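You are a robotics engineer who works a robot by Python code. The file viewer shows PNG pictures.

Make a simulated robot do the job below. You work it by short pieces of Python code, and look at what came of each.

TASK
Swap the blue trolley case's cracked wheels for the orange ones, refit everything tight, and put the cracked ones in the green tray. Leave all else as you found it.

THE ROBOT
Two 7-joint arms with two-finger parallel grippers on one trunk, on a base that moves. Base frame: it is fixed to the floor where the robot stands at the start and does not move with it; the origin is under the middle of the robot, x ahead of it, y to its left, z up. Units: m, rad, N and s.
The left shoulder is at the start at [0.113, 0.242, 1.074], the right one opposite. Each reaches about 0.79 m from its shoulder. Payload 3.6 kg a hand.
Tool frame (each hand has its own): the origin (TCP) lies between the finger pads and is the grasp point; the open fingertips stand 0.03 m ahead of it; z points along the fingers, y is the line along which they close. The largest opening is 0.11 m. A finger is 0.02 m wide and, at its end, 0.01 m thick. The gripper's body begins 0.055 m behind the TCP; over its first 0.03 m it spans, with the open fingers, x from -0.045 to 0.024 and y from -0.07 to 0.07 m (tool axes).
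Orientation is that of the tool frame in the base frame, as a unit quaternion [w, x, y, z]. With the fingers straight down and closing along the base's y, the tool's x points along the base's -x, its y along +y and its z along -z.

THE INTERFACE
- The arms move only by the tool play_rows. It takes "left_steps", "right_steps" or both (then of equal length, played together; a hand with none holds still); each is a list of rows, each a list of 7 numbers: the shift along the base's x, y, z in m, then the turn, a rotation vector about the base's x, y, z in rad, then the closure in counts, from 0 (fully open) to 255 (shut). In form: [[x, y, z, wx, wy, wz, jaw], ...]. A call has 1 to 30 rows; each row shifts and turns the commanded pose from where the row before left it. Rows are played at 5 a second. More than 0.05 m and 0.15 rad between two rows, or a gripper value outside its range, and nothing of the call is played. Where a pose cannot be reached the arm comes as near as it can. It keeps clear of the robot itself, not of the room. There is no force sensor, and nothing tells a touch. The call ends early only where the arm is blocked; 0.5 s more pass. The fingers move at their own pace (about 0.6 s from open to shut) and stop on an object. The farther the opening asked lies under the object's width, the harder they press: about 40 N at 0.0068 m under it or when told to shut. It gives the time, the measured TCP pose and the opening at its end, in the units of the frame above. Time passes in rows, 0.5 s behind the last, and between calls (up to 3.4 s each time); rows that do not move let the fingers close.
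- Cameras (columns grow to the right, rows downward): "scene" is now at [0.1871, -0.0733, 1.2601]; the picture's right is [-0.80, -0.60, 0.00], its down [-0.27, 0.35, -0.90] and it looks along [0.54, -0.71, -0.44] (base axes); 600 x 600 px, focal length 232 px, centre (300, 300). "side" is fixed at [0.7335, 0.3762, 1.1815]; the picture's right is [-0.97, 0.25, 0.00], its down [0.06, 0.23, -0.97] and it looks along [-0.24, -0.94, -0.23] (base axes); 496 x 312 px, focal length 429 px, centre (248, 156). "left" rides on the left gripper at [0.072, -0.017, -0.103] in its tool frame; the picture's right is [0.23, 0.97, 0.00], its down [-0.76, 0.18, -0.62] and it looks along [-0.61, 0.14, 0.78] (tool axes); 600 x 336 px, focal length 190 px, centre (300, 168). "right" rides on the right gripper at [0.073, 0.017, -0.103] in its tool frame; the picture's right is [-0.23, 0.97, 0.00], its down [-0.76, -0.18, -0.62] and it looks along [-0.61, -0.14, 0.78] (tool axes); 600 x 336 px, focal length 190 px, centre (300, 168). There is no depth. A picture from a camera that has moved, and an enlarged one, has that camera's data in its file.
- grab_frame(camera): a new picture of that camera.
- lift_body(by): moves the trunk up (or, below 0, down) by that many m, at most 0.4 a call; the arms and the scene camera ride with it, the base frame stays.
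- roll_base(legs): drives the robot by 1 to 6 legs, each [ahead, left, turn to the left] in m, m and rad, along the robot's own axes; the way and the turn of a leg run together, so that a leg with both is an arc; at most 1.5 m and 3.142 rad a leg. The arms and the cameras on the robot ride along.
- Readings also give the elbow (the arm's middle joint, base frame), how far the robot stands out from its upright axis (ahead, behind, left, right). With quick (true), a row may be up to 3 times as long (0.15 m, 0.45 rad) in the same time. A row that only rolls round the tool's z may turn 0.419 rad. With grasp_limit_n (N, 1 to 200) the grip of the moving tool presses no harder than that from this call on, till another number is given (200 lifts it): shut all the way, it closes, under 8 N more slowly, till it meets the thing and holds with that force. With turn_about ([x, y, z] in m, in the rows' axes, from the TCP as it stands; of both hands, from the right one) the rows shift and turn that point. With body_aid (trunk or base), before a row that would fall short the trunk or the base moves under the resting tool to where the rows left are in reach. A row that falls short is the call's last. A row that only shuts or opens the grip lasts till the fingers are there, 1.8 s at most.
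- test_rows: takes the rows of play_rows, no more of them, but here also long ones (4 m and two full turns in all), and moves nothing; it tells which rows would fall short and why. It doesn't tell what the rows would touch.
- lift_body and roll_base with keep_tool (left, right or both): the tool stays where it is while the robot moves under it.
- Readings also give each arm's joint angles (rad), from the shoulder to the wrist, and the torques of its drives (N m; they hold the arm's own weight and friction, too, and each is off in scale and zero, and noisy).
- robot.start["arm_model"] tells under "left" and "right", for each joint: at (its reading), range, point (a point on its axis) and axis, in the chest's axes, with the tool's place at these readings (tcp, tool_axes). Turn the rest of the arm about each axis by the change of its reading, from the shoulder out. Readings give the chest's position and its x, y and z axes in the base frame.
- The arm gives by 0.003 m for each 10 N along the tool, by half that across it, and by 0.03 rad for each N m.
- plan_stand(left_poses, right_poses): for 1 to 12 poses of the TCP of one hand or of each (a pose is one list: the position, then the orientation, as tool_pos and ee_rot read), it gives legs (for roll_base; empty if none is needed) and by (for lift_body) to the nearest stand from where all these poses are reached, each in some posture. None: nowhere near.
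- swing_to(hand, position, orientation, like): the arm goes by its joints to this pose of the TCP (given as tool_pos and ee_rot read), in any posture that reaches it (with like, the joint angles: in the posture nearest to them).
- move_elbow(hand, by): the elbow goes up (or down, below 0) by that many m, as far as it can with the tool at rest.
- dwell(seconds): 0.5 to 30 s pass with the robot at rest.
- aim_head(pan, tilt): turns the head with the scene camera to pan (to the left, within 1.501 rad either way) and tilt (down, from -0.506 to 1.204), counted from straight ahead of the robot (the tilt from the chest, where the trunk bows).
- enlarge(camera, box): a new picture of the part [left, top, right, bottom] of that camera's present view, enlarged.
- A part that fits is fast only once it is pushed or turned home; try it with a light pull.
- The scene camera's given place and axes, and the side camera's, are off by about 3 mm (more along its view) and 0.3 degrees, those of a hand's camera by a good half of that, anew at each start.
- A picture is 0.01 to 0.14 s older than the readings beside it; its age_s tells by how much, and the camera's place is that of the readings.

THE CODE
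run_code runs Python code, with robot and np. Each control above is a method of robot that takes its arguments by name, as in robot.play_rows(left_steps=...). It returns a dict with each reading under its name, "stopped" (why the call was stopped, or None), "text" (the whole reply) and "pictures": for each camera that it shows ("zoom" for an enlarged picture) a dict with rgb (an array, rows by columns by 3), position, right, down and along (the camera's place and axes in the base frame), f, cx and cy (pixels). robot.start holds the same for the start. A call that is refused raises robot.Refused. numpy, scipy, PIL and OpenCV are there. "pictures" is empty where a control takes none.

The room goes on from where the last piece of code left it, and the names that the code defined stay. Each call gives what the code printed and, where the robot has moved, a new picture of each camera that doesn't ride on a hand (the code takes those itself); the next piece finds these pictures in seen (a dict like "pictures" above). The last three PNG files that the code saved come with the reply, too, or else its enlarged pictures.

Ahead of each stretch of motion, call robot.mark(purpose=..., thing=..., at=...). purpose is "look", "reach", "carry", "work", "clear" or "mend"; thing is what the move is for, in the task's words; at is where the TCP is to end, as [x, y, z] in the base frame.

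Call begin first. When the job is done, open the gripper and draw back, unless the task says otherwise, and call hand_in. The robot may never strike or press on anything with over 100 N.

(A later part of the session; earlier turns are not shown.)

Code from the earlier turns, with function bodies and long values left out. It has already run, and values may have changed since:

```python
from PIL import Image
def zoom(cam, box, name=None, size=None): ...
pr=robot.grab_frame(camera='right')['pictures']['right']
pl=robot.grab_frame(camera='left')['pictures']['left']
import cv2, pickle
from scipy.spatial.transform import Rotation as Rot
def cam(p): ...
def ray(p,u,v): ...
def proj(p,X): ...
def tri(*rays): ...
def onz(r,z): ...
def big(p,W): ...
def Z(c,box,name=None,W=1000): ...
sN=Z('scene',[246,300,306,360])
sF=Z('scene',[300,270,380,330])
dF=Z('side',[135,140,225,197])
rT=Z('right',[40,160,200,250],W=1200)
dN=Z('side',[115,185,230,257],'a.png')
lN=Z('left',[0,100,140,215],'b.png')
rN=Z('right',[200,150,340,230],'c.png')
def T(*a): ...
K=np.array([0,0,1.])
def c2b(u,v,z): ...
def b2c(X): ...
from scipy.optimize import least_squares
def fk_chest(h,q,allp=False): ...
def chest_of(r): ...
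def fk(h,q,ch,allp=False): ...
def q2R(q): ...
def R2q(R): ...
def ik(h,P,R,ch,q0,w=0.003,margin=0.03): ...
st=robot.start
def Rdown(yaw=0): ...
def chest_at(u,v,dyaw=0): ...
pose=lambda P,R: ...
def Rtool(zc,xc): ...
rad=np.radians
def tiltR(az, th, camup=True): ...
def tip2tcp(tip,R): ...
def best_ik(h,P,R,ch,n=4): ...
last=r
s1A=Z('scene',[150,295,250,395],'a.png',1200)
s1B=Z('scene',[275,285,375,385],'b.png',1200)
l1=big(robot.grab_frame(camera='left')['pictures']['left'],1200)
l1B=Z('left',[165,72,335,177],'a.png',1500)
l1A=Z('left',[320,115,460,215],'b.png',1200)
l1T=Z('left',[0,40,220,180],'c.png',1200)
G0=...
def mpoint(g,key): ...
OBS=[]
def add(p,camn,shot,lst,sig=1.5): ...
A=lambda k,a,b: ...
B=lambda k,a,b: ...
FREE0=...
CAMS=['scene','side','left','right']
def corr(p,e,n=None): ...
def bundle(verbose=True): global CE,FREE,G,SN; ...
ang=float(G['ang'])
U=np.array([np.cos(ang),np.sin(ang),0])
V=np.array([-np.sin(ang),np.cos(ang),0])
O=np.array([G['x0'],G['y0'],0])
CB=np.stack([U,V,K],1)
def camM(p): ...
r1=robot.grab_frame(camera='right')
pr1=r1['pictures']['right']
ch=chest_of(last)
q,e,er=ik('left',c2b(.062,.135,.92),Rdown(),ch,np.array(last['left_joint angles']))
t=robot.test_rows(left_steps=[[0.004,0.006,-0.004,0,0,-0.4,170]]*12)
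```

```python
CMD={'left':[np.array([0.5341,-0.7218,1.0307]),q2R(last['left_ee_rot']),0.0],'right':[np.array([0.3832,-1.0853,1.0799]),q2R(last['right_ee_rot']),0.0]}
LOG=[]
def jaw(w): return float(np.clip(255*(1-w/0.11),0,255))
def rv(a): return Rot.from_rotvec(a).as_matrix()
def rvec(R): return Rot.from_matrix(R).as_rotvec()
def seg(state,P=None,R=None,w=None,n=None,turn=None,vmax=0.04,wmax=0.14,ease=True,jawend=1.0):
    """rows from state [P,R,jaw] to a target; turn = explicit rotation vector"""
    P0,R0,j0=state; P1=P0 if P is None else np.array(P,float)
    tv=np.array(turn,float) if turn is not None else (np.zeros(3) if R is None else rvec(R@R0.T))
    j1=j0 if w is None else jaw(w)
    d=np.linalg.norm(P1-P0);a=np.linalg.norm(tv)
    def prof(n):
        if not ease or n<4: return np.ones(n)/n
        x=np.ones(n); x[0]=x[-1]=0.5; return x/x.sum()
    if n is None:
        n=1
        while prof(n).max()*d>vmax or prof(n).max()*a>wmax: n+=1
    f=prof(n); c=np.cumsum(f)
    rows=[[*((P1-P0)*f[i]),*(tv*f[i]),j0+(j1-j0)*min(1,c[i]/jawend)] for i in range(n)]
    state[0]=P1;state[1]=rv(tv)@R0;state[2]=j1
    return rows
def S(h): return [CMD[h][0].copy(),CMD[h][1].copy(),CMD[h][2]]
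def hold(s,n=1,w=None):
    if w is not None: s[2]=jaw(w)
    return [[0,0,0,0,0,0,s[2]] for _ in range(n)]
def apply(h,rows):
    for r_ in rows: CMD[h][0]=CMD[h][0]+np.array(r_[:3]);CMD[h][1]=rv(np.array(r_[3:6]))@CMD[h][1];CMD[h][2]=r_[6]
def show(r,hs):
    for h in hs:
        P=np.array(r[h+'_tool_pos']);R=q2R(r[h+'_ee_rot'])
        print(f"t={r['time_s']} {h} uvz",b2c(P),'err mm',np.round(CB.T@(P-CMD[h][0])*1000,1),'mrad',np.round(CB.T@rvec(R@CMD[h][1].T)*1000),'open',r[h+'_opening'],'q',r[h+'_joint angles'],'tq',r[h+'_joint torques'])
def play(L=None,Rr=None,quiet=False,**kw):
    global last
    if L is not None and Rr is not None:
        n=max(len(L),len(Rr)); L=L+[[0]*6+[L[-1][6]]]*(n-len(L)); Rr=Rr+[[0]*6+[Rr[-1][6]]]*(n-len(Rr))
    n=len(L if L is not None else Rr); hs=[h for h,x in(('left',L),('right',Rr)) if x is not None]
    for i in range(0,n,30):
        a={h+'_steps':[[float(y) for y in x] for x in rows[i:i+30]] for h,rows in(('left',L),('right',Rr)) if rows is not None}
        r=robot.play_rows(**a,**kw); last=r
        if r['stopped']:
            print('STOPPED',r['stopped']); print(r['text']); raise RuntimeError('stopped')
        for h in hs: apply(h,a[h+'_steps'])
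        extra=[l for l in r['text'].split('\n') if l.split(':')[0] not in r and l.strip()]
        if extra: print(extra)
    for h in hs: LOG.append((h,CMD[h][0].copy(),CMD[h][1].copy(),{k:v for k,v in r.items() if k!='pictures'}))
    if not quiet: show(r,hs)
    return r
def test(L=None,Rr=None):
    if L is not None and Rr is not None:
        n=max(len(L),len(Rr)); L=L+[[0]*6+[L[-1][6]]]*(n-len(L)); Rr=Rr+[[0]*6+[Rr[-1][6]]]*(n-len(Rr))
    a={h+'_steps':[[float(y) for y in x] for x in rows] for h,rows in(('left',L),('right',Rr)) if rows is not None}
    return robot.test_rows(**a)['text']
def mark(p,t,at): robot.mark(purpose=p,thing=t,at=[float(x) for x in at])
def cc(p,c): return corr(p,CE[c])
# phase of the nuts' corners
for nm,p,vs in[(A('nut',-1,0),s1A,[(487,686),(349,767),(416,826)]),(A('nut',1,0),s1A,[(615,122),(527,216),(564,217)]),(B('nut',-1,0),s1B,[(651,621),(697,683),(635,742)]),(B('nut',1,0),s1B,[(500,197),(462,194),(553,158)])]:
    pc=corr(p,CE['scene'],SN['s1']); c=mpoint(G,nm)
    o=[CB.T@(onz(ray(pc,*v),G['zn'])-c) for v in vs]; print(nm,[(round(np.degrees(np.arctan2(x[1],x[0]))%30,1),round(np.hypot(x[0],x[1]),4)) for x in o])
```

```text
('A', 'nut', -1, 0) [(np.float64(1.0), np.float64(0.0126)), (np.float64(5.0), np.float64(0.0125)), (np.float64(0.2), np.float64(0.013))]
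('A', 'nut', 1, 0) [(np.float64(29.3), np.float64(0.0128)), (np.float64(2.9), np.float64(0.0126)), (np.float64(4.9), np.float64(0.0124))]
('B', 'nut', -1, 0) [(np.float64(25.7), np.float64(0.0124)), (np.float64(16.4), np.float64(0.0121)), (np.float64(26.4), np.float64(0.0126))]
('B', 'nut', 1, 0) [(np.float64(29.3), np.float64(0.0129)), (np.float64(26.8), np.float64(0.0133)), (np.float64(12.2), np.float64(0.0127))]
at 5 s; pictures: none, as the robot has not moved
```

```python
def yaw_of(R): x=CB.T@R[:,0]; return np.arctan2(-x[1],-x[0])
s=S('left'); y0=yaw_of(s[1]); nA0=mpoint(G,A('nut',-1,0))
tgt=np.r_[nA0[:2],0.915]
mark('reach','near nut of the left wheel housing',[*nA0[:2],0.867])
rows=seg(s,P=tgt,turn=[0,0,rad(-255)-y0],w=0.036,wmax=0.40)
print(len(rows),test(rows))
r=play(rows)
def look(c,X,half,name=None,W=1000,camn=None):
    p=robot.grab_frame(camera=c)['pictures'][c]; pc=cc(p,c); u,v=proj(pc,X); H,Wd=p['rgb'].shape[:2]
    hy=half*H/Wd
    u=np.clip(u,half,Wd-half);v=np.clip(v,hy,H-hy)
    return Z(c,[u-half,v-hy,u+half,v+hy],name,W)
def overlay(p,camn,keys=None,pts=None,name=None,n=None):
    pc=corr(p,CE[camn],n); im=p['rgb'].copy()
    Xs=[mpoint(G,k) for k in (keys or [])]+list(pts if pts is not None else [])
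    for X in Xs:
        if (X-pc['position'])@pc['along']<=0: continue
        u,v=proj(pc,X); cv2.drawMarker(im,(int(round(u)),int(round(v))),(255,0,0),cv2.MARKER_CROSS,9,1)
    if name: Image.fromarray(im).save(name)
    return im
def allkeys(side,kinds=('plate','co','ci','rib')): return [(side,k,a,b) for k in kinds for a in(1,-1) for b in(1,-1)]+[(side,'nut',a,0) for a in(1,-1)]+[(side,'ax',0,b) for b in(1,-1)]
l2=look('left',nA0,160,W=1400); overlay(l2,'left',allkeys('A'),name='a.png')
```

```text
13 every row is in reach
Traceback (most recent call last):
  File "code18", line 8, in <module>
    r=play(rows)
  File "code17", line 40, in play
    r=robot.play_rows(**a,**kw); last=r
Refused: row 1 steps farther than a row can; nothing moved
at 5 s; pictures: scene, side
```

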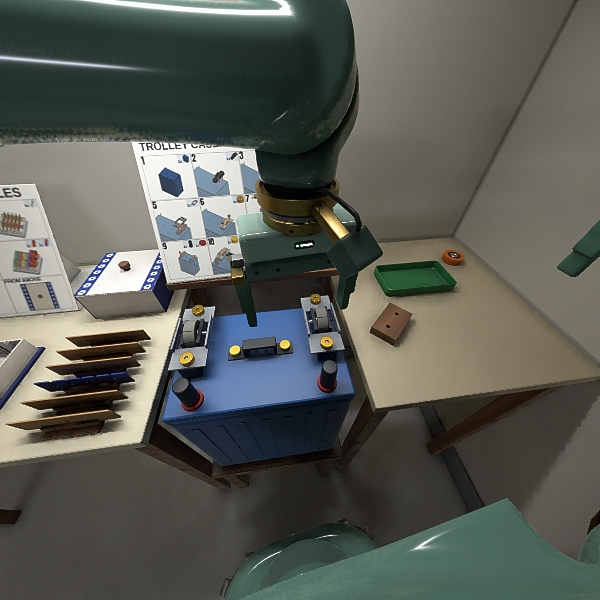

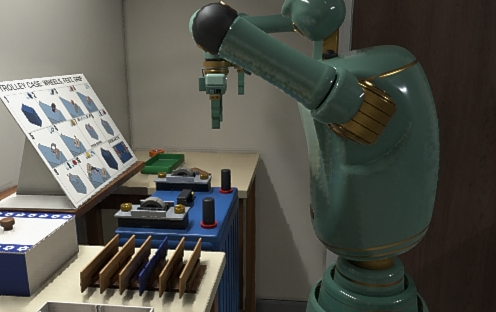

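```python
s=S('left')
rows=seg(s,P=tgt,turn=[0,0,rad(-255)-y0],w=0.036,wmax=0.30)
r=play(rows,quick=True)
def look(c,X,half,name=None,W=1000):
    p=robot.grab_frame(camera=c)['pictures'][c]; pc=cc(p,c); u,v=proj(pc,X); H,Wd=p['rgb'].shape[:2]
    hy=half*H/Wd
    u=np.clip(u,half,Wd-half);v=np.clip(v,hy,H-hy)
    return Z(c,[u-half,v-hy,u+half,v+hy],name,W)
def overlay(p,camn,keys=None,pts=None,name=None,n=None):
    pc=corr(p,CE[camn],n); im=p['rgb'].copy()
    Xs=[mpoint(G,k) for k in (keys or [])]+list(pts if pts is not None else [])
    for X in Xs:
        if (X-pc['position'])@pc['along']<=0: continue
        u,v=proj(pc,X); cv2.drawMarker(im,(int(round(u)),int(round(v))),(255,0,0),cv2.MARKER_CROSS,9,1)
    if name: Image.fromarray(im).save(name)
    return im
def allkeys(side,kinds=('plate','co','ci','rib')): return [(side,k,a,b) for k in kinds for a in(1,-1) for b in(1,-1)]+[(side,'nut',a,0) for a in(1,-1)]+[(side,'ax',0,b) for b in(1,-1)]
l2=look('left',nA0,160,W=1400); overlay(l2,'left',allkeys('A'),name='a.png')
```

```text
t=9.1 left uvz [-0.062   0.1341  0.9157] err mm [-0.  -0.9  0.7] mrad [-4.  2.  4.] open 0.0357 q [1.578, 0.59, -1.154, 1.955, 2.405, -2.433, -2.325] tq [14.62, 1.39, 6.1, 0.69, 0.09, 0.07, -0.09]
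at 9 s; pictures: scene, side, a.png
```

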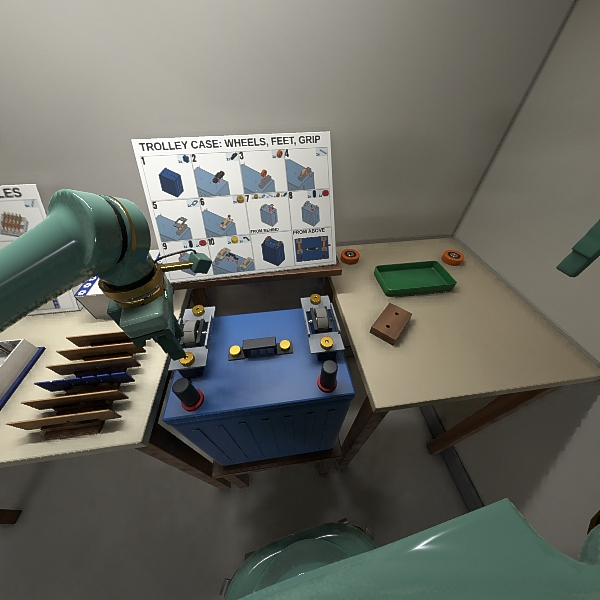

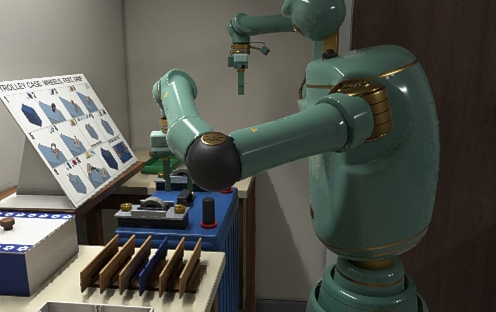

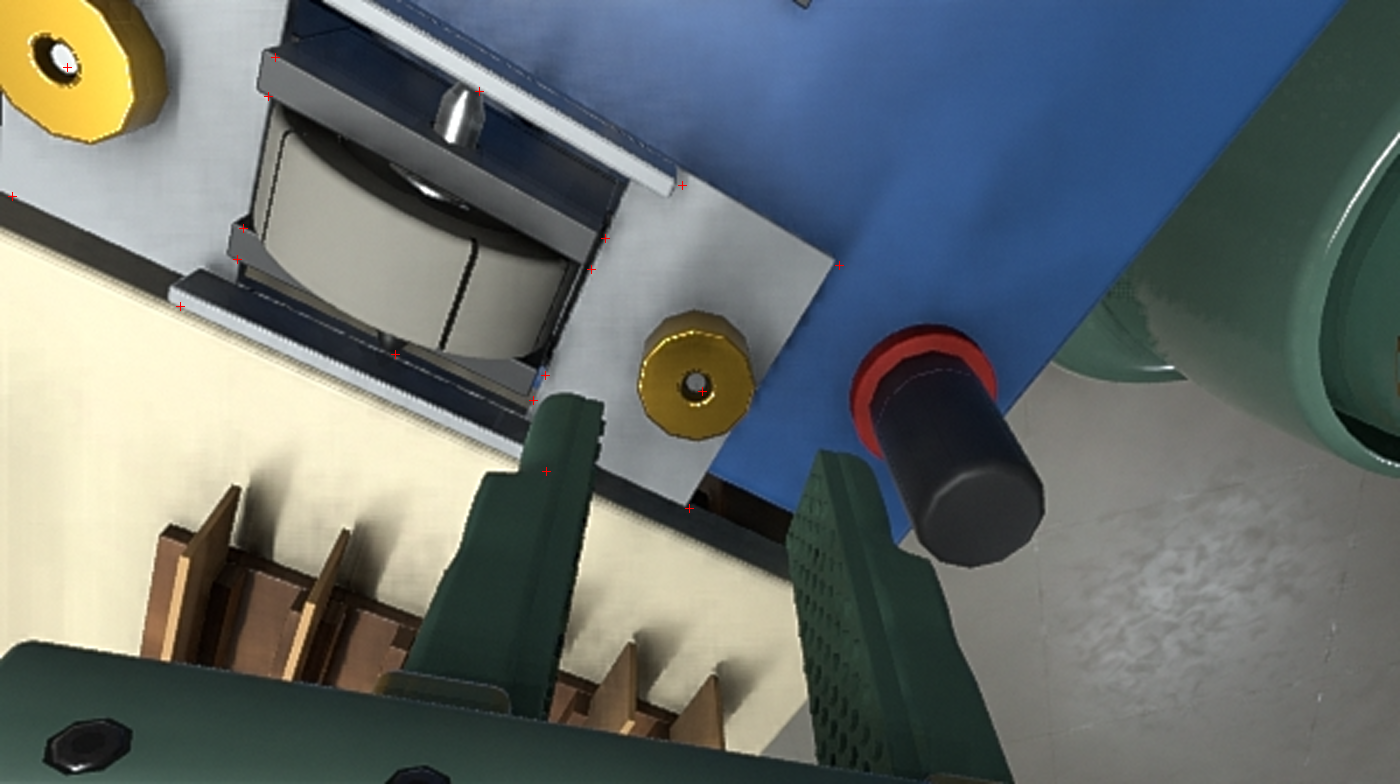

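```python
add(l2,'left','l2',[(A('nut',-1,0),696,388),(A('nut',1,0),57,60),(A('plate',-1,-1),834,261),(A('plate',-1,1),685,505),(A('co',1,-1),264,49),(A('ci',1,-1),258,88),(A('co',-1,-1),599,233),(A('ci',-1,-1),584,265),(A('ci',1,1),233,222),(A('co',1,1),227,253),(A('ci',-1,1),536,370),(A('co',-1,1),526,396),(A('rib',1,1),168,300),(A('ax',0,-1),466,84)])
bundle()
R_=q2R(last['left_ee_rot']); print(R_.T@(l2['position']-np.array(last['left_tool_pos'])), b2c(l2['position']-R_@np.array([0.0725,-0.0172,-0.1032])))
print(b2c(fk('left',last['left_joint angles'],chest_of(last))[0]),last['chest position'])
print(b2c(mpoint(G,A('nut',-1,0))))
l2f=Z('left',[250,110,400,260],W=1500)
Pt=l2['position']-R_@np.array([0.0725,-0.0172,-0.1032])
w=0.0357
overlay(l2f,'left',pts=[Pt+R_@np.array([x,y*w/2,z]) for x in(-.01,.01) for y in(-1,1) for z in(.03,.0,-.02)],name='a.png')
s2O=Z('scene',[330,230,480,320],'b.png',1200)
```

```text
{'x0': (0.6657, 0.7), 'y0': (-0.6933, 0.7), 'ang': (-0.3579, 1.3), 'hv': (0.1349, 0.3), 'zc': (0.8011, 1.2), 'zp': (0.8349, 1.2), 'pl': (0.0767, 0.2), 'pw': (0.0338, 0.1), 'nu': (0.0619, 0.2), 'zn': (0.8472, 1.2), 'rl': (0.0395, 0.1), 'zr': (0.8475, 1.1), 'cl': (0.0306, 0.1), 'co': (0.0187, 0.1), 'ci': (0.0122, 0.1), 'zk': (0.8481, 1.1), 'za': (0.8377, 1.2), 'al': (0.0281, 0.2), 'hl': (0.0766, 0.2), 'zs': (0.84, 50.0), 'zh': (0.826, 50.0)}
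scene [-4.0559 -1.9152 -4.6817  0.4163 -2.3868  0.6787]
side [-0.3962 -0.5609  0.4739  3.2242 -1.4148 -0.4817]
left [-0.3635  0.7117  1.7775 -0.6115 -0.4787 -0.0477]
right [-0.2379 -1.108   1.8225  2.2161 -0.1195  0.9475]
d [ 0. -0.  0. -0.  0.  0.]
l0 [-0.1 -0.1  0.1 -0.2  0.1  0. ]
l1 [ 0.3 -0.2  0.1  0.1 -0.3 -0.4]
l2 [-0.2  0.1 -0.2 -0.  -0.   0.3]
r0 [-0.2 -0.  -0.3  0.2  0.5 -0.2]
s0 [ 0.1  0.2  0.2 -0.8 -0.6  0. ]
s1 [ 0.2  0.2 -0.   0.6  0.8  0.1]
rms 1.4573938870196979
  big s1 ('B', 'ax', 0, -1) [-1.8 -3.6]
  big l2 ('A', 'ax', 0, -1) [4.3 0.7]
[ 0.0723 -0.0175 -0.1027] [-0.0617  0.1344  0.9152]
[-0.0616  0.1337  0.9172] [0.2456, -0.5862, 1.08]
[-0.061   0.1353  0.8472]
at 9 s; pictures: a.png, b.png
```

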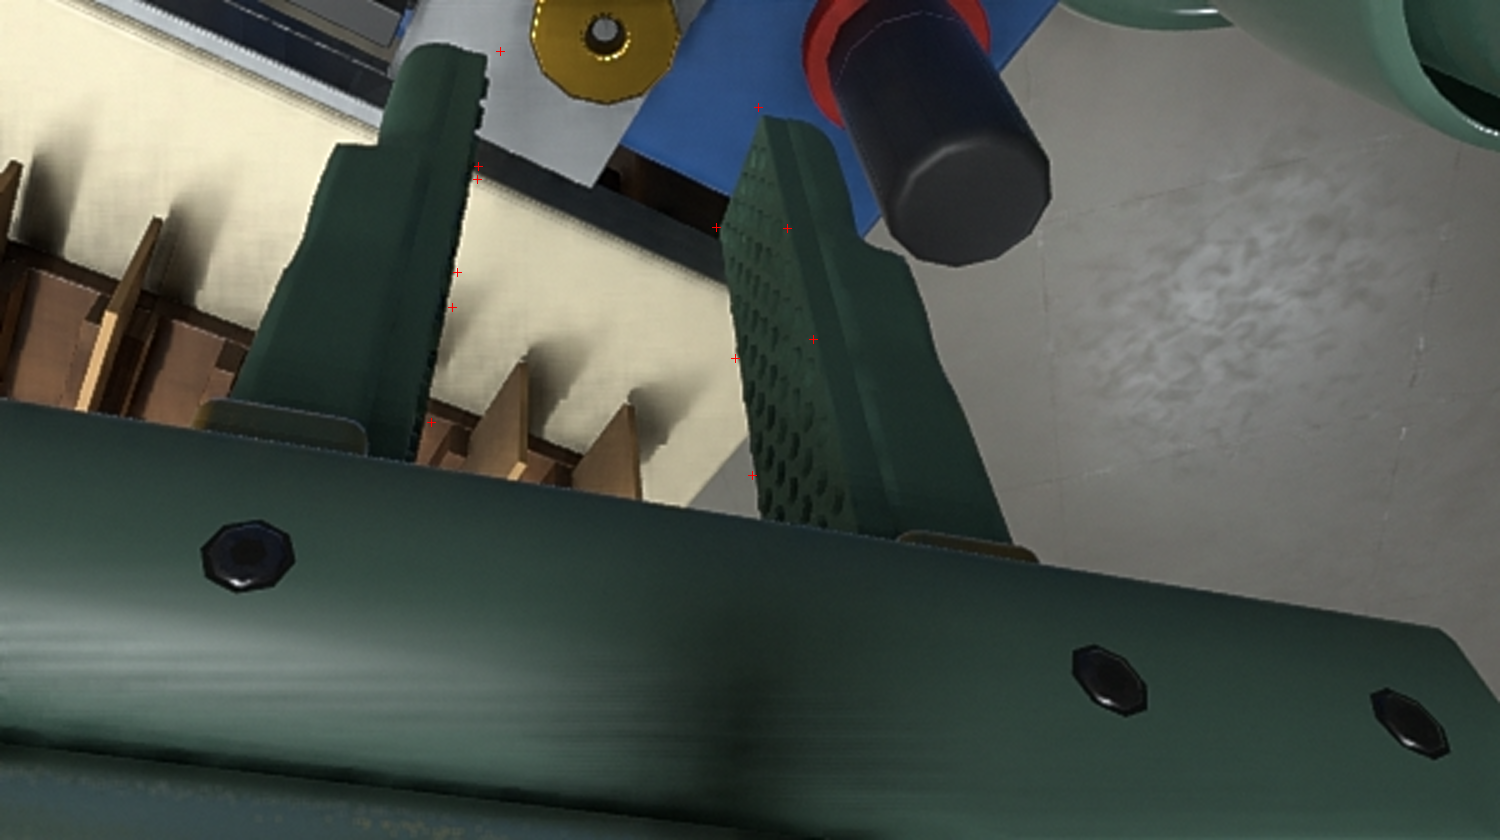

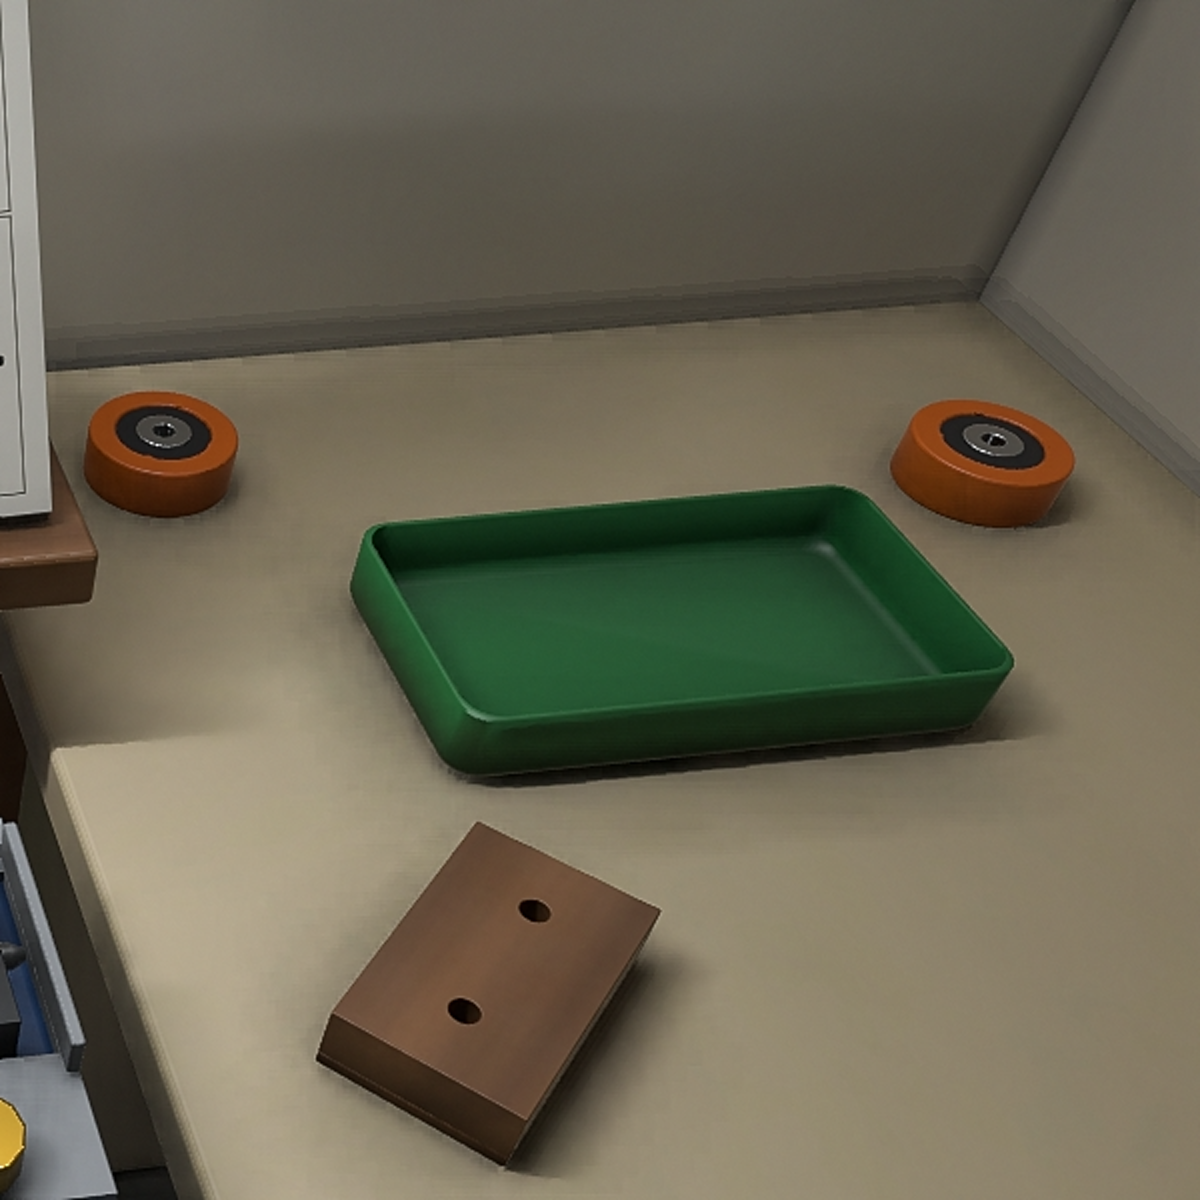

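```python
def setframe():
    global ang,U,V,O,CB
    ang=float(G['ang']); U=np.array([np.cos(ang),np.sin(ang),0]); V=np.array([-np.sin(ang),np.cos(ang),0]); O=np.array([G['x0'],G['y0'],0]); CB=np.stack([U,V,K],1)
setframe()
MS={'left':[], 'right':[]}
def msample(h,p,rd):
    R=q2R(rd[h+'_ee_rot']); MS[h].append((R.T@(p['position']-np.array(rd[h+'_tool_pos'])),R.T@camM(p)))
msample('left',pl,st);msample('right',pr,st);msample('left',l2,last)
MS['left'].append((np.array([0.0731,-0.0173,-0.1028]),np.array([0.2284,0.9735,-0.0015,-0.7619,0.1778,-0.6228,-0.6061,0.1433,0.7824]).reshape(3,3).T))
MS['right'].append((np.array([0.0727,0.0174,-0.1035]),np.array([-0.2262,0.974,0.0034,-0.7619,-0.1748,-0.6236,-0.6069,-0.1437,0.7818]).reshape(3,3).T))
def mount(h):
    t=np.mean([m[0] for m in MS[h]],0); Uu,_,Vt=np.linalg.svd(np.mean([m[1] for m in MS[h]],0)); return t,Uu@Vt
def toolpose(h,p=None):
    if p is None: p=robot.grab_frame(camera=h)['pictures'][h]
    t,M=mount(h); Uu,_,Vt=np.linalg.svd(camM(p)); R=Uu@Vt@M.T; return p['position']-R@t,R
def show(r,hs):
    for h in hs:
        p=robot.grab_frame(camera=h)['pictures'][h]; msample(h,p,r); P,R=toolpose(h,p)
        print(f"t={r['time_s']} {h} uvz",b2c(P),'read',b2c(r[h+'_tool_pos']),'err mm',np.round(CB.T@(P-CMD[h][0])*1000,1),'mrad',np.round(CB.T@rvec(R@CMD[h][1].T)*1000),'open',r[h+'_opening'],'\n     q',r[h+'_joint angles'],'tq',r[h+'_joint torques'])
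nA0=mpoint(G,A('nut',-1,0))
P,R=toolpose('left'); e=P-CMD['left'][0]; print(e)
s=S('left'); rows=seg(s,P=np.r_[nA0[:2],0.8675]-e*0.7,w=0.034,vmax=0.02)
r=play(rows)
l3=Z('left',[250,110,400,260],'a.png',W=1200)
```

```text
[ 0.0003 -0.0009  0.0006]
t=11.1 left uvz [-0.0613  0.1341  0.8676] read [-0.0614  0.1344  0.8678] err mm [ 1.  -1.3  0.5] mrad [-4.  3.  4.] open 0.0337 
     q [1.421, 0.581, -1.124, 1.957, 2.241, -2.407, -2.388] tq [14.42, 0.78, 6.19, 0.89, 0.18, -0.02, -0.19]
at 11 s; pictures: scene, side, a.png
```

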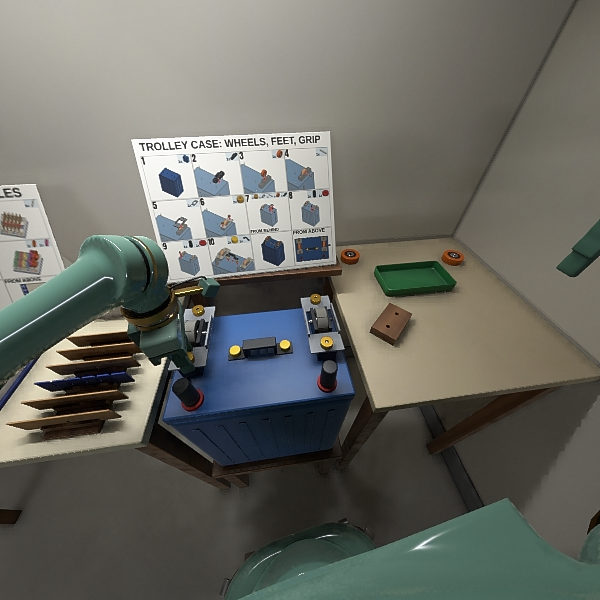

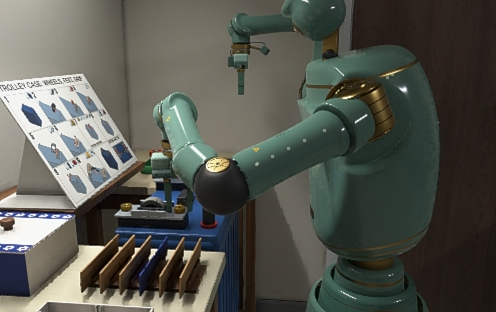

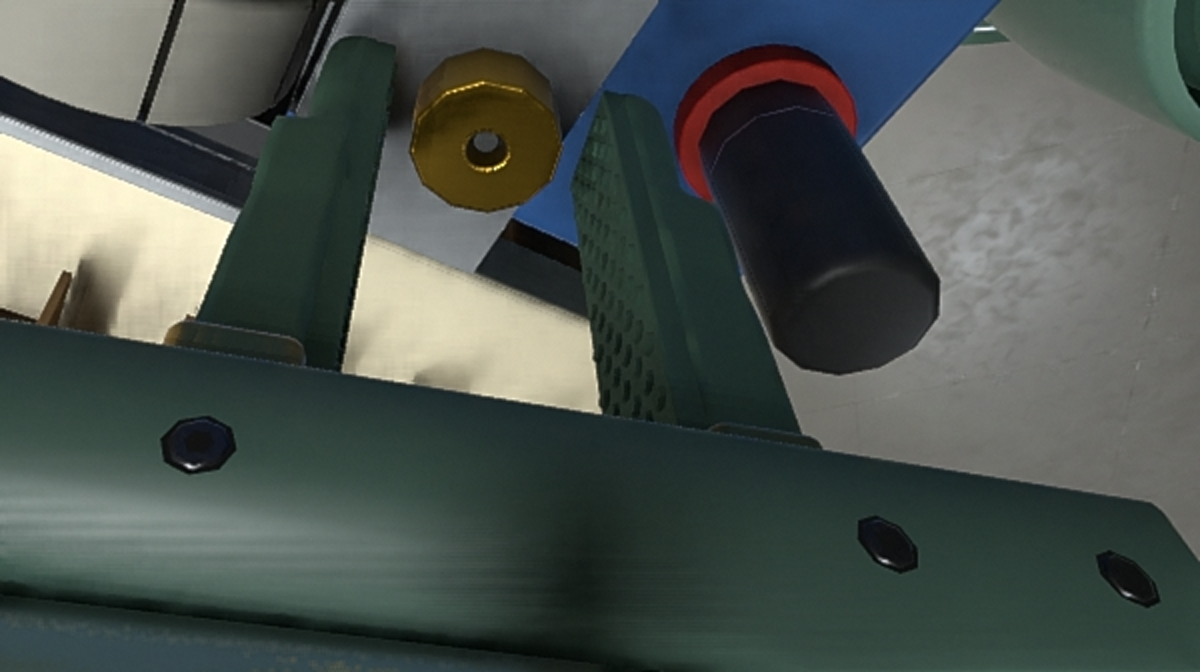

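```python
def intool(h,p,u,v,zw=None,zt=None):
    P,R=toolpose(h,p); o,d=ray(cc(p,h),u,v)
    if zw is not None: X=onz((o,d),zw)
    else: X=o+d*((zt-(o-P)@R[:,2])/(d@R[:,2]))
    return R.T@(X-P),b2c(X)
print(intool('left',l3,488,151,zw=G['zn']))
mark('work','near nut of the left wheel housing',CMD['left'][0])
s=S('left'); rows=hold(s,1,w=0.016)
r=play(rows)
l4=Z('left',[250,110,400,260],'a.png',W=1200)
rows=seg(s,turn=[0,0,np.pi],wmax=0.36)
r=play(rows)
l5=Z('left',[250,110,400,260],'b.png',W=1200)
s5=look('scene',nA0,30,'c.png')
```

```text
(array([-0.0015,  0.    ,  0.0203]), array([-0.0618,  0.1355,  0.8472]))
t=11.6 left uvz [-0.061   0.1341  0.868 ] read [-0.0607  0.1343  0.8676] err mm [ 1.3 -1.4  0.9] mrad [-5.  5.  4.] open 0.0236 
     q [1.424, 0.579, -1.124, 1.953, 2.243, -2.409, -2.388] tq [14.45, 1.09, 6.39, 0.97, -0.19, -0.09, -0.1]
t=14.4 left uvz [-0.0624  0.1351  0.8685] read [-0.062   0.1358  0.8678] err mm [-0.1 -0.4  1.4] mrad [ 5. -1.  7.] open 0.0236 
     q [1.871, 0.648, -1.663, 1.963, 2.135, -1.812, 0.464] tq [13.97, -2.3, 7.21, 0.54, 0.71, 1.07, -0.15]
at 14 s; pictures: scene, side, a.png, b.png, c.png
```

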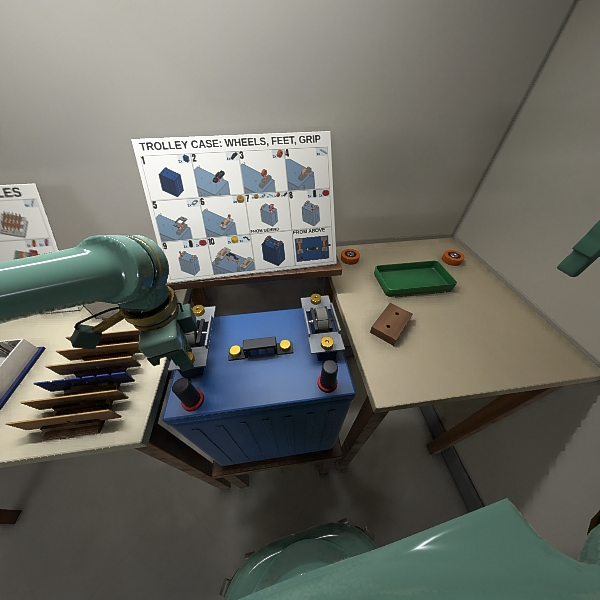

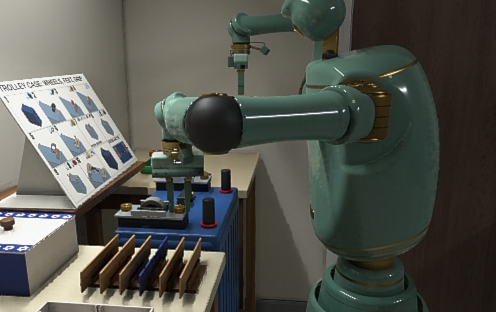

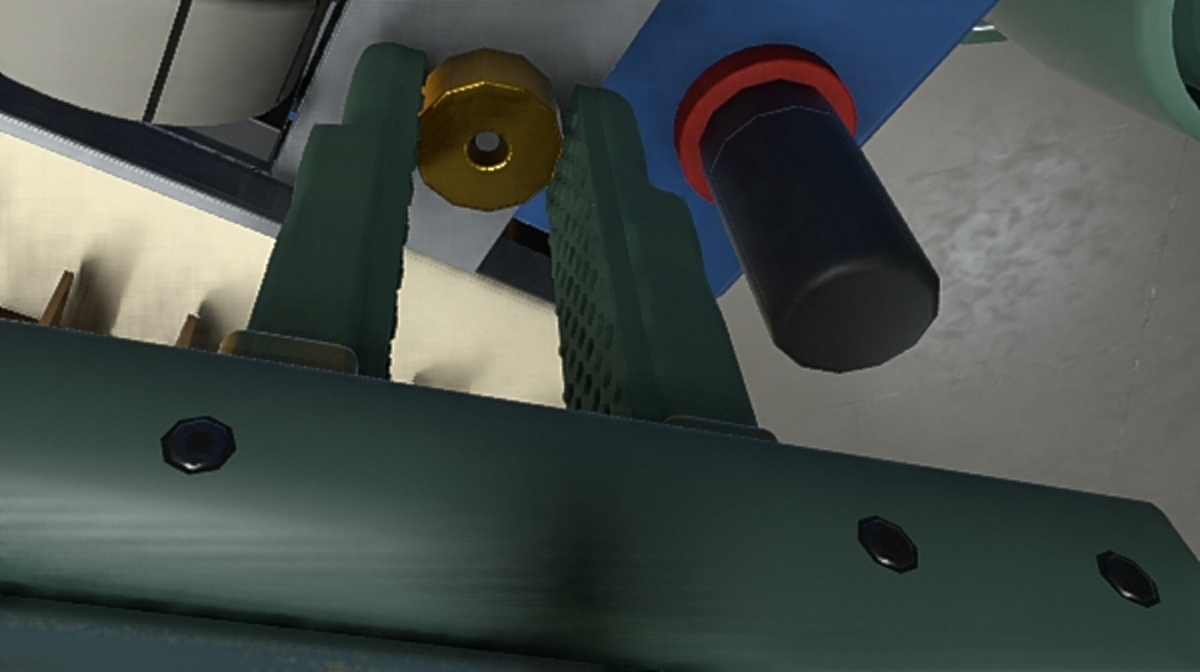

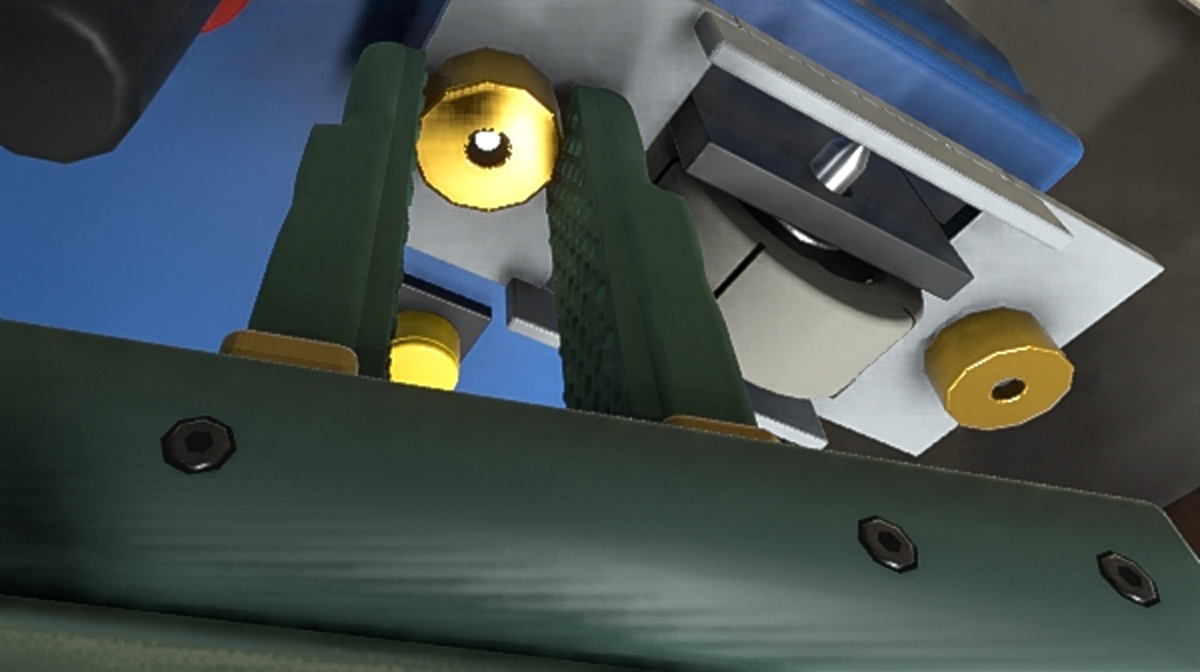

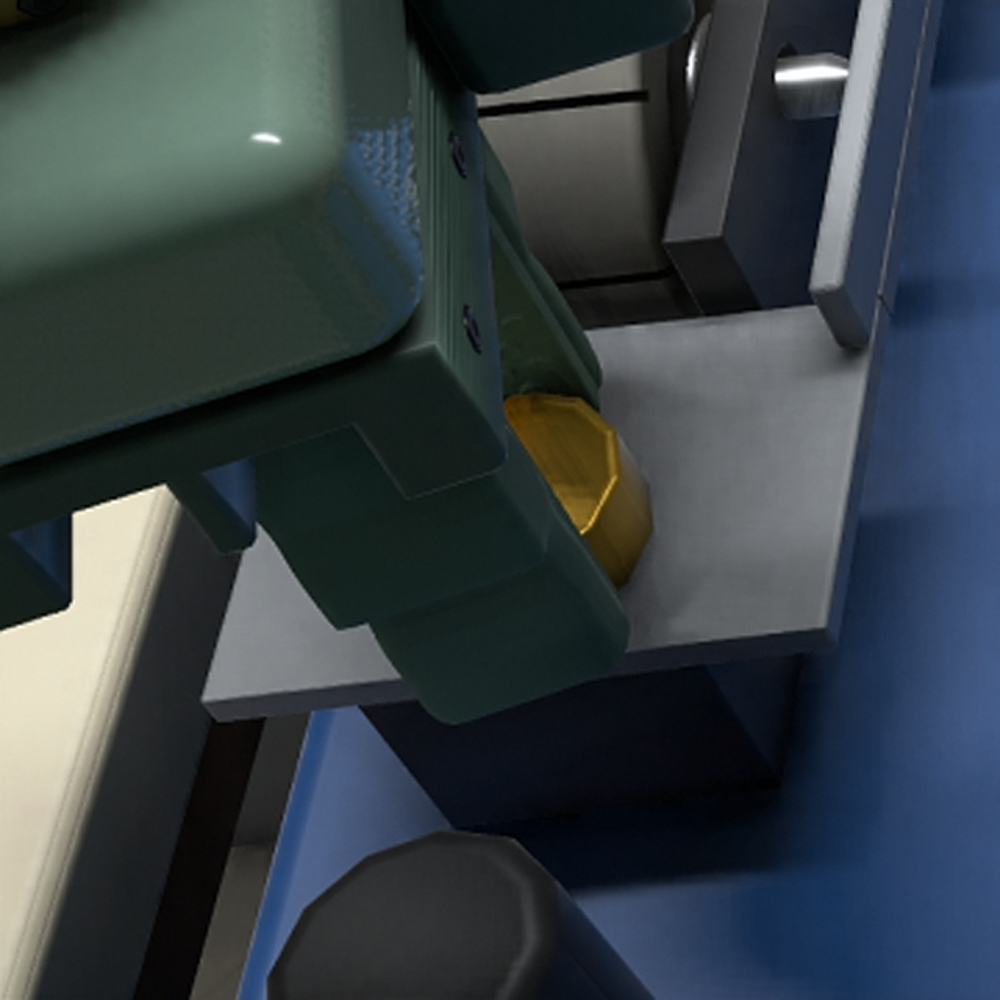

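```python
add(l5,'left','l5',[(A('nut',1,0),1008,390),(A('plate',1,1),1164,268),(A('plate',1,-1),917,455),(A('co',-1,1),708,139),(A('ci',-1,1),685,172),(A('co',1,1),972,276),(A('ci',1,1),948,299),(A('rib',-1,1),722,39),(A('rib',1,1),1072,234),(A('rib',-1,-1),506,328),(A('ax',0,1),864,152)],2)
bundle(); setframe()
print(toolpose('left',l4)[0],toolpose('left',l5)[0])
z5=Z('left',[290,112,340,145],'a.png',1000)
Image.fromarray(np.hstack([cv2.resize(l4['rgb'][30:230,390:590],None,fx=3,fy=3,interpolation=cv2.INTER_CUBIC),cv2.resize(l5['rgb'][30:230,390:590],None,fx=3,fy=3,interpolation=cv2.INTER_CUBIC)])).save('b.png')
```

```text
{'x0': (0.6654, 0.5), 'y0': (-0.6934, 0.5), 'ang': (-0.3578, 1.2), 'hv': (0.1349, 0.3), 'zc': (0.8012, 1.2), 'zp': (0.8351, 1.1), 'pl': (0.0766, 0.2), 'pw': (0.0337, 0.1), 'nu': (0.0619, 0.2), 'zn': (0.8474, 1.1), 'rl': (0.0395, 0.1), 'zr': (0.8476, 1.1), 'cl': (0.0306, 0.1), 'co': (0.0187, 0.1), 'ci': (0.0122, 0.1), 'zk': (0.8482, 1.1), 'za': (0.838, 1.2), 'al': (0.028, 0.2), 'hl': (0.0766, 0.2), 'zs': (0.84, 50.0), 'zh': (0.826, 50.0)}
scene [-3.7474 -1.839  -4.5504  0.5293 -2.432   0.6509]
side [-0.1713 -0.7046  1.1779  3.2434 -1.463  -0.525 ]
left [-0.0681  0.5261  1.7199 -0.3577 -1.1376  0.1458]
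right [-0.3521 -1.1238  1.8174  2.2691 -0.3371  0.9786]
d [ 0. -0.  0. -0.  0.  0.]
l0 [-0.1 -0.2  0.2 -0.3  0.   0.1]
l1 [ 0.3 -0.5  0.2 -0.  -0.4 -0.1]
l2 [-0.4  0.2 -0.1  0.  -0.   0.5]
l5 [ 0.2  0.2 -0.3  0.3 -0.1 -0.7]
r0 [-0.2 -0.1 -0.3  0.2  0.5 -0.2]
s0 [ 0.1  0.1  0.2 -0.8 -0.6 -0. ]
s1 [0.1 0.2 0.  0.6 0.8 0.1]
rms 1.6699156240743807
  big s1 ('B', 'ax', 0, -1) [-2.4 -4.2]
  big l5 ('A', 'ax', 0, 1) [ 2.6 -9.2]
[ 0.6549 -0.5466  0.8686] [ 0.6546 -0.5448  0.8685]
at 14 s; pictures: a.png, b.png
```

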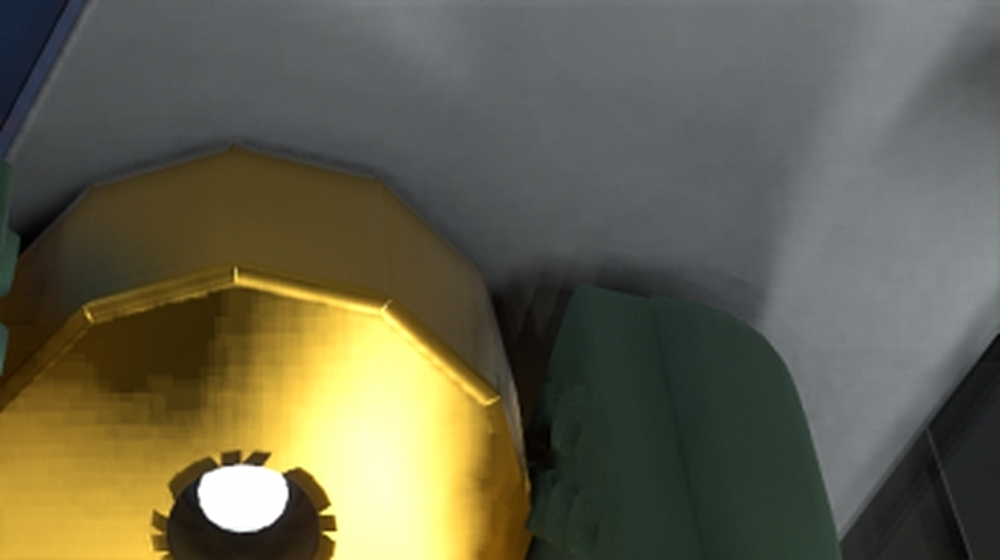

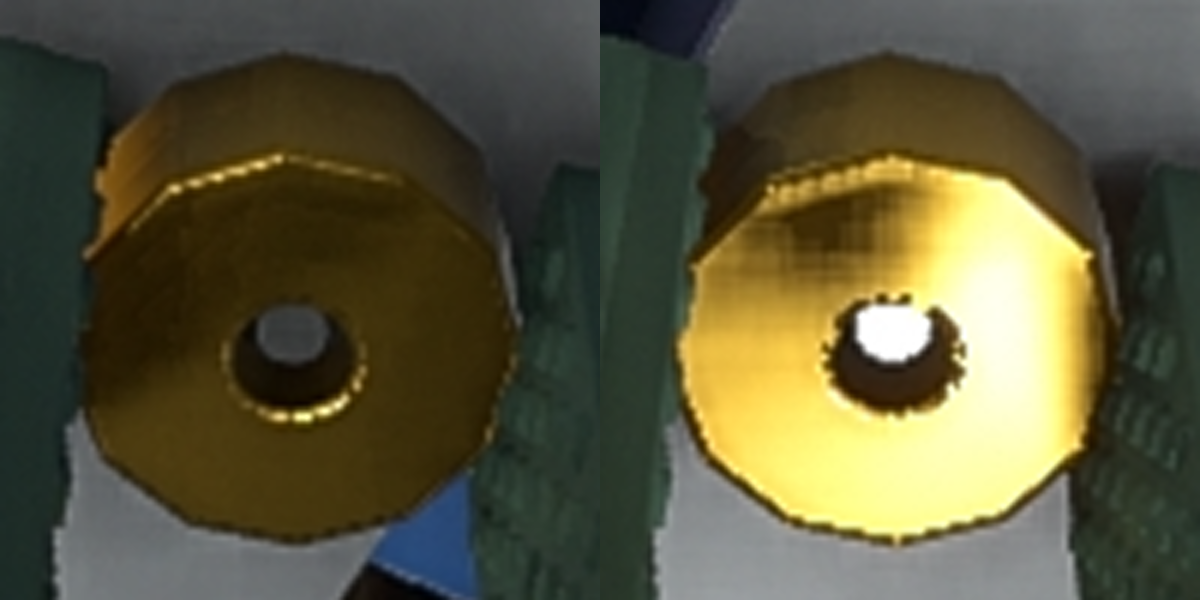

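```python
s=S('left'); rows=seg(s,turn=[0,0,rad(105)],wmax=0.36)
r=play(rows)
l6=Z('left',[250,110,400,260],'a.png',W=1200)
crop=lambda p:cv2.resize(p['rgb'][30:230,390:590],None,fx=3,fy=3,interpolation=cv2.INTER_CUBIC)
Image.fromarray(np.hstack([crop(l4),crop(l6)])).save('b.png')
d6=look('side',nA0,42,'c.png')
```

```text
t=16.1 left uvz [-0.0618  0.135   0.8687] read [-0.0624  0.135   0.8692] err mm [ 0.3 -0.7  1.6] mrad [1. 3. 5.] open 0.0236 
     q [2.103, 0.602, -1.944, 1.96, 2.15, -1.534, 2.157] tq [14.97, -0.2, 6.94, -2.15, -0.14, 0.1, -0.11]
at 16 s; pictures: scene, side, a.png, b.png, c.png
```

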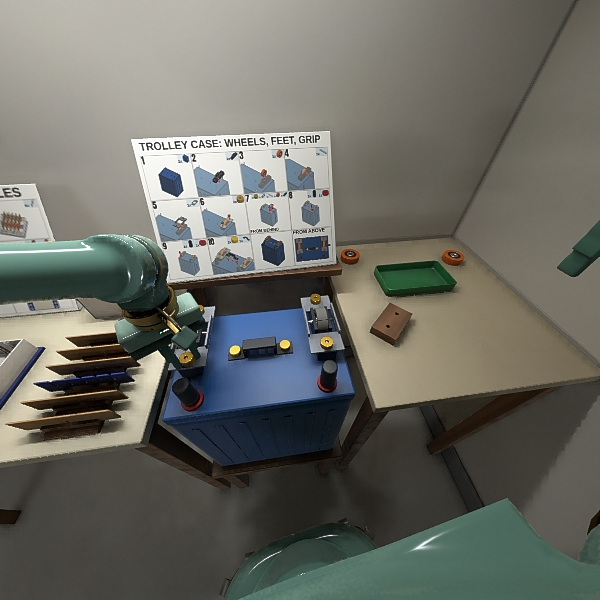

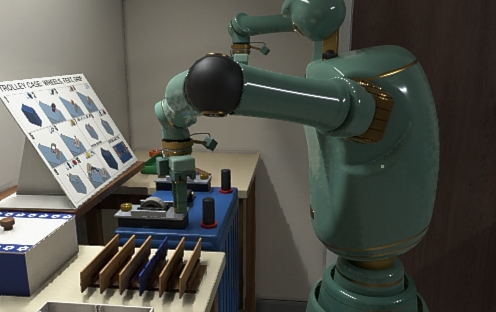

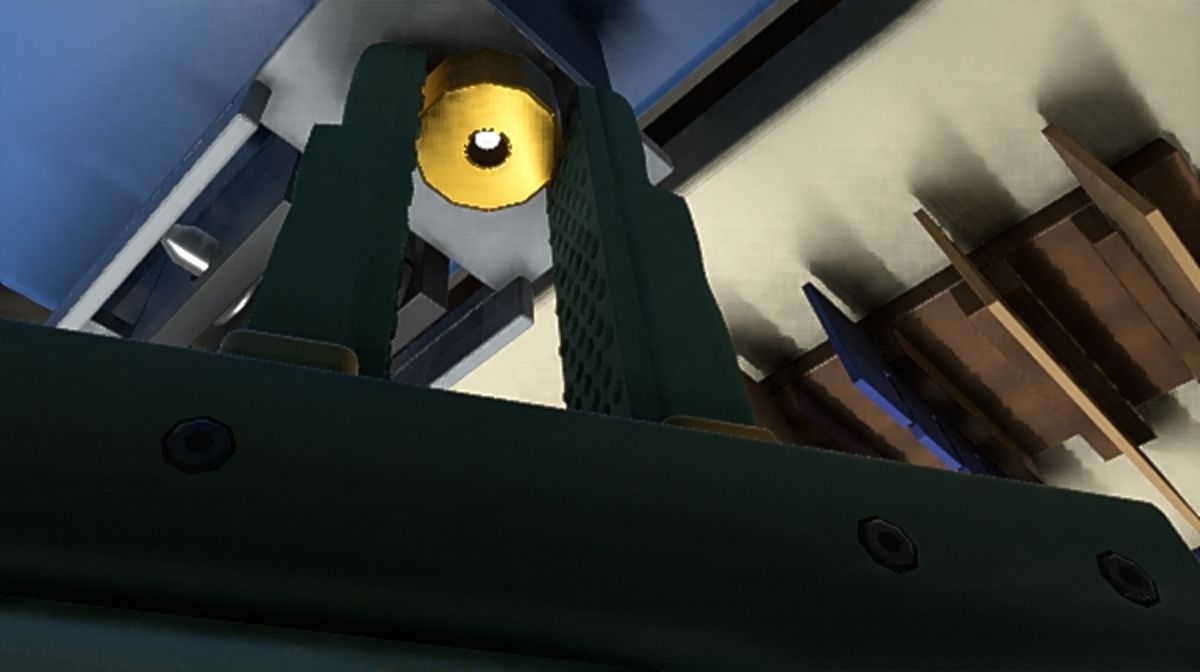

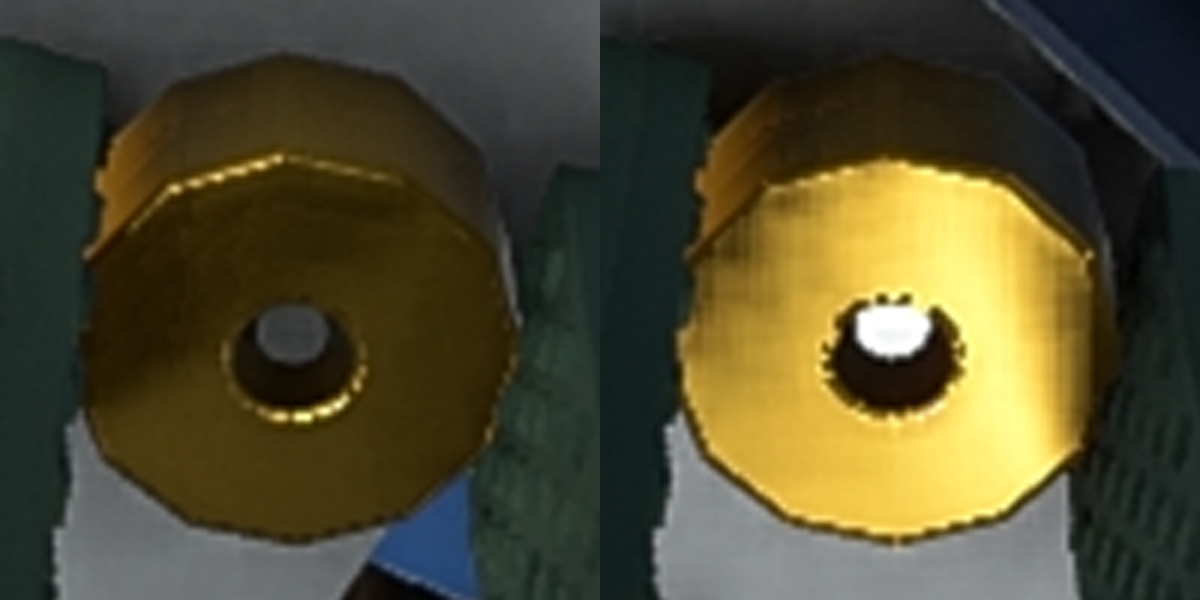

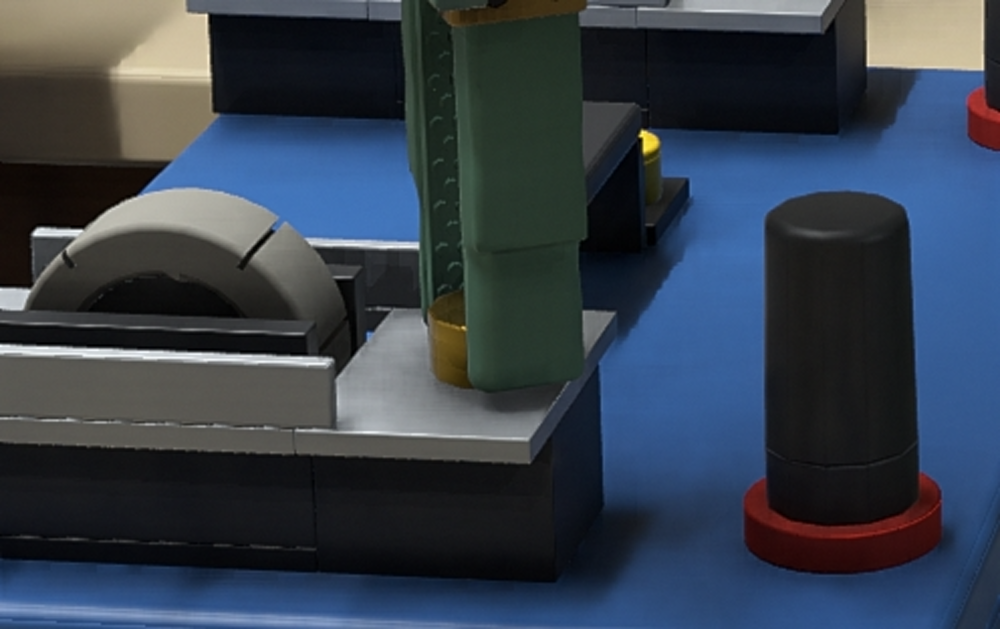

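```python
s=S('left'); rows=seg(s,P=s[0]+K*0.004,n=2)
r=play(rows)
l7=Z('left',[250,110,400,260],W=1200)
Image.fromarray(np.hstack([crop(l6),crop(l7)])).save('b.png')
d7=look('side',nA0,42,'c.png')
```

```text
t=16.6 left uvz [-0.0618  0.135   0.8688] read [-0.0623  0.135   0.8693] err mm [ 0.3 -0.7 -2.3] mrad [1. 4. 3.] open 0.0236 
     q [2.105, 0.602, -1.944, 1.962, 2.152, -1.534, 2.157] tq [18.2, 1.23, 9.39, -2.62, -0.2, -0.29, -0.19]
at 17 s; pictures: scene, side, b.png, c.png
```

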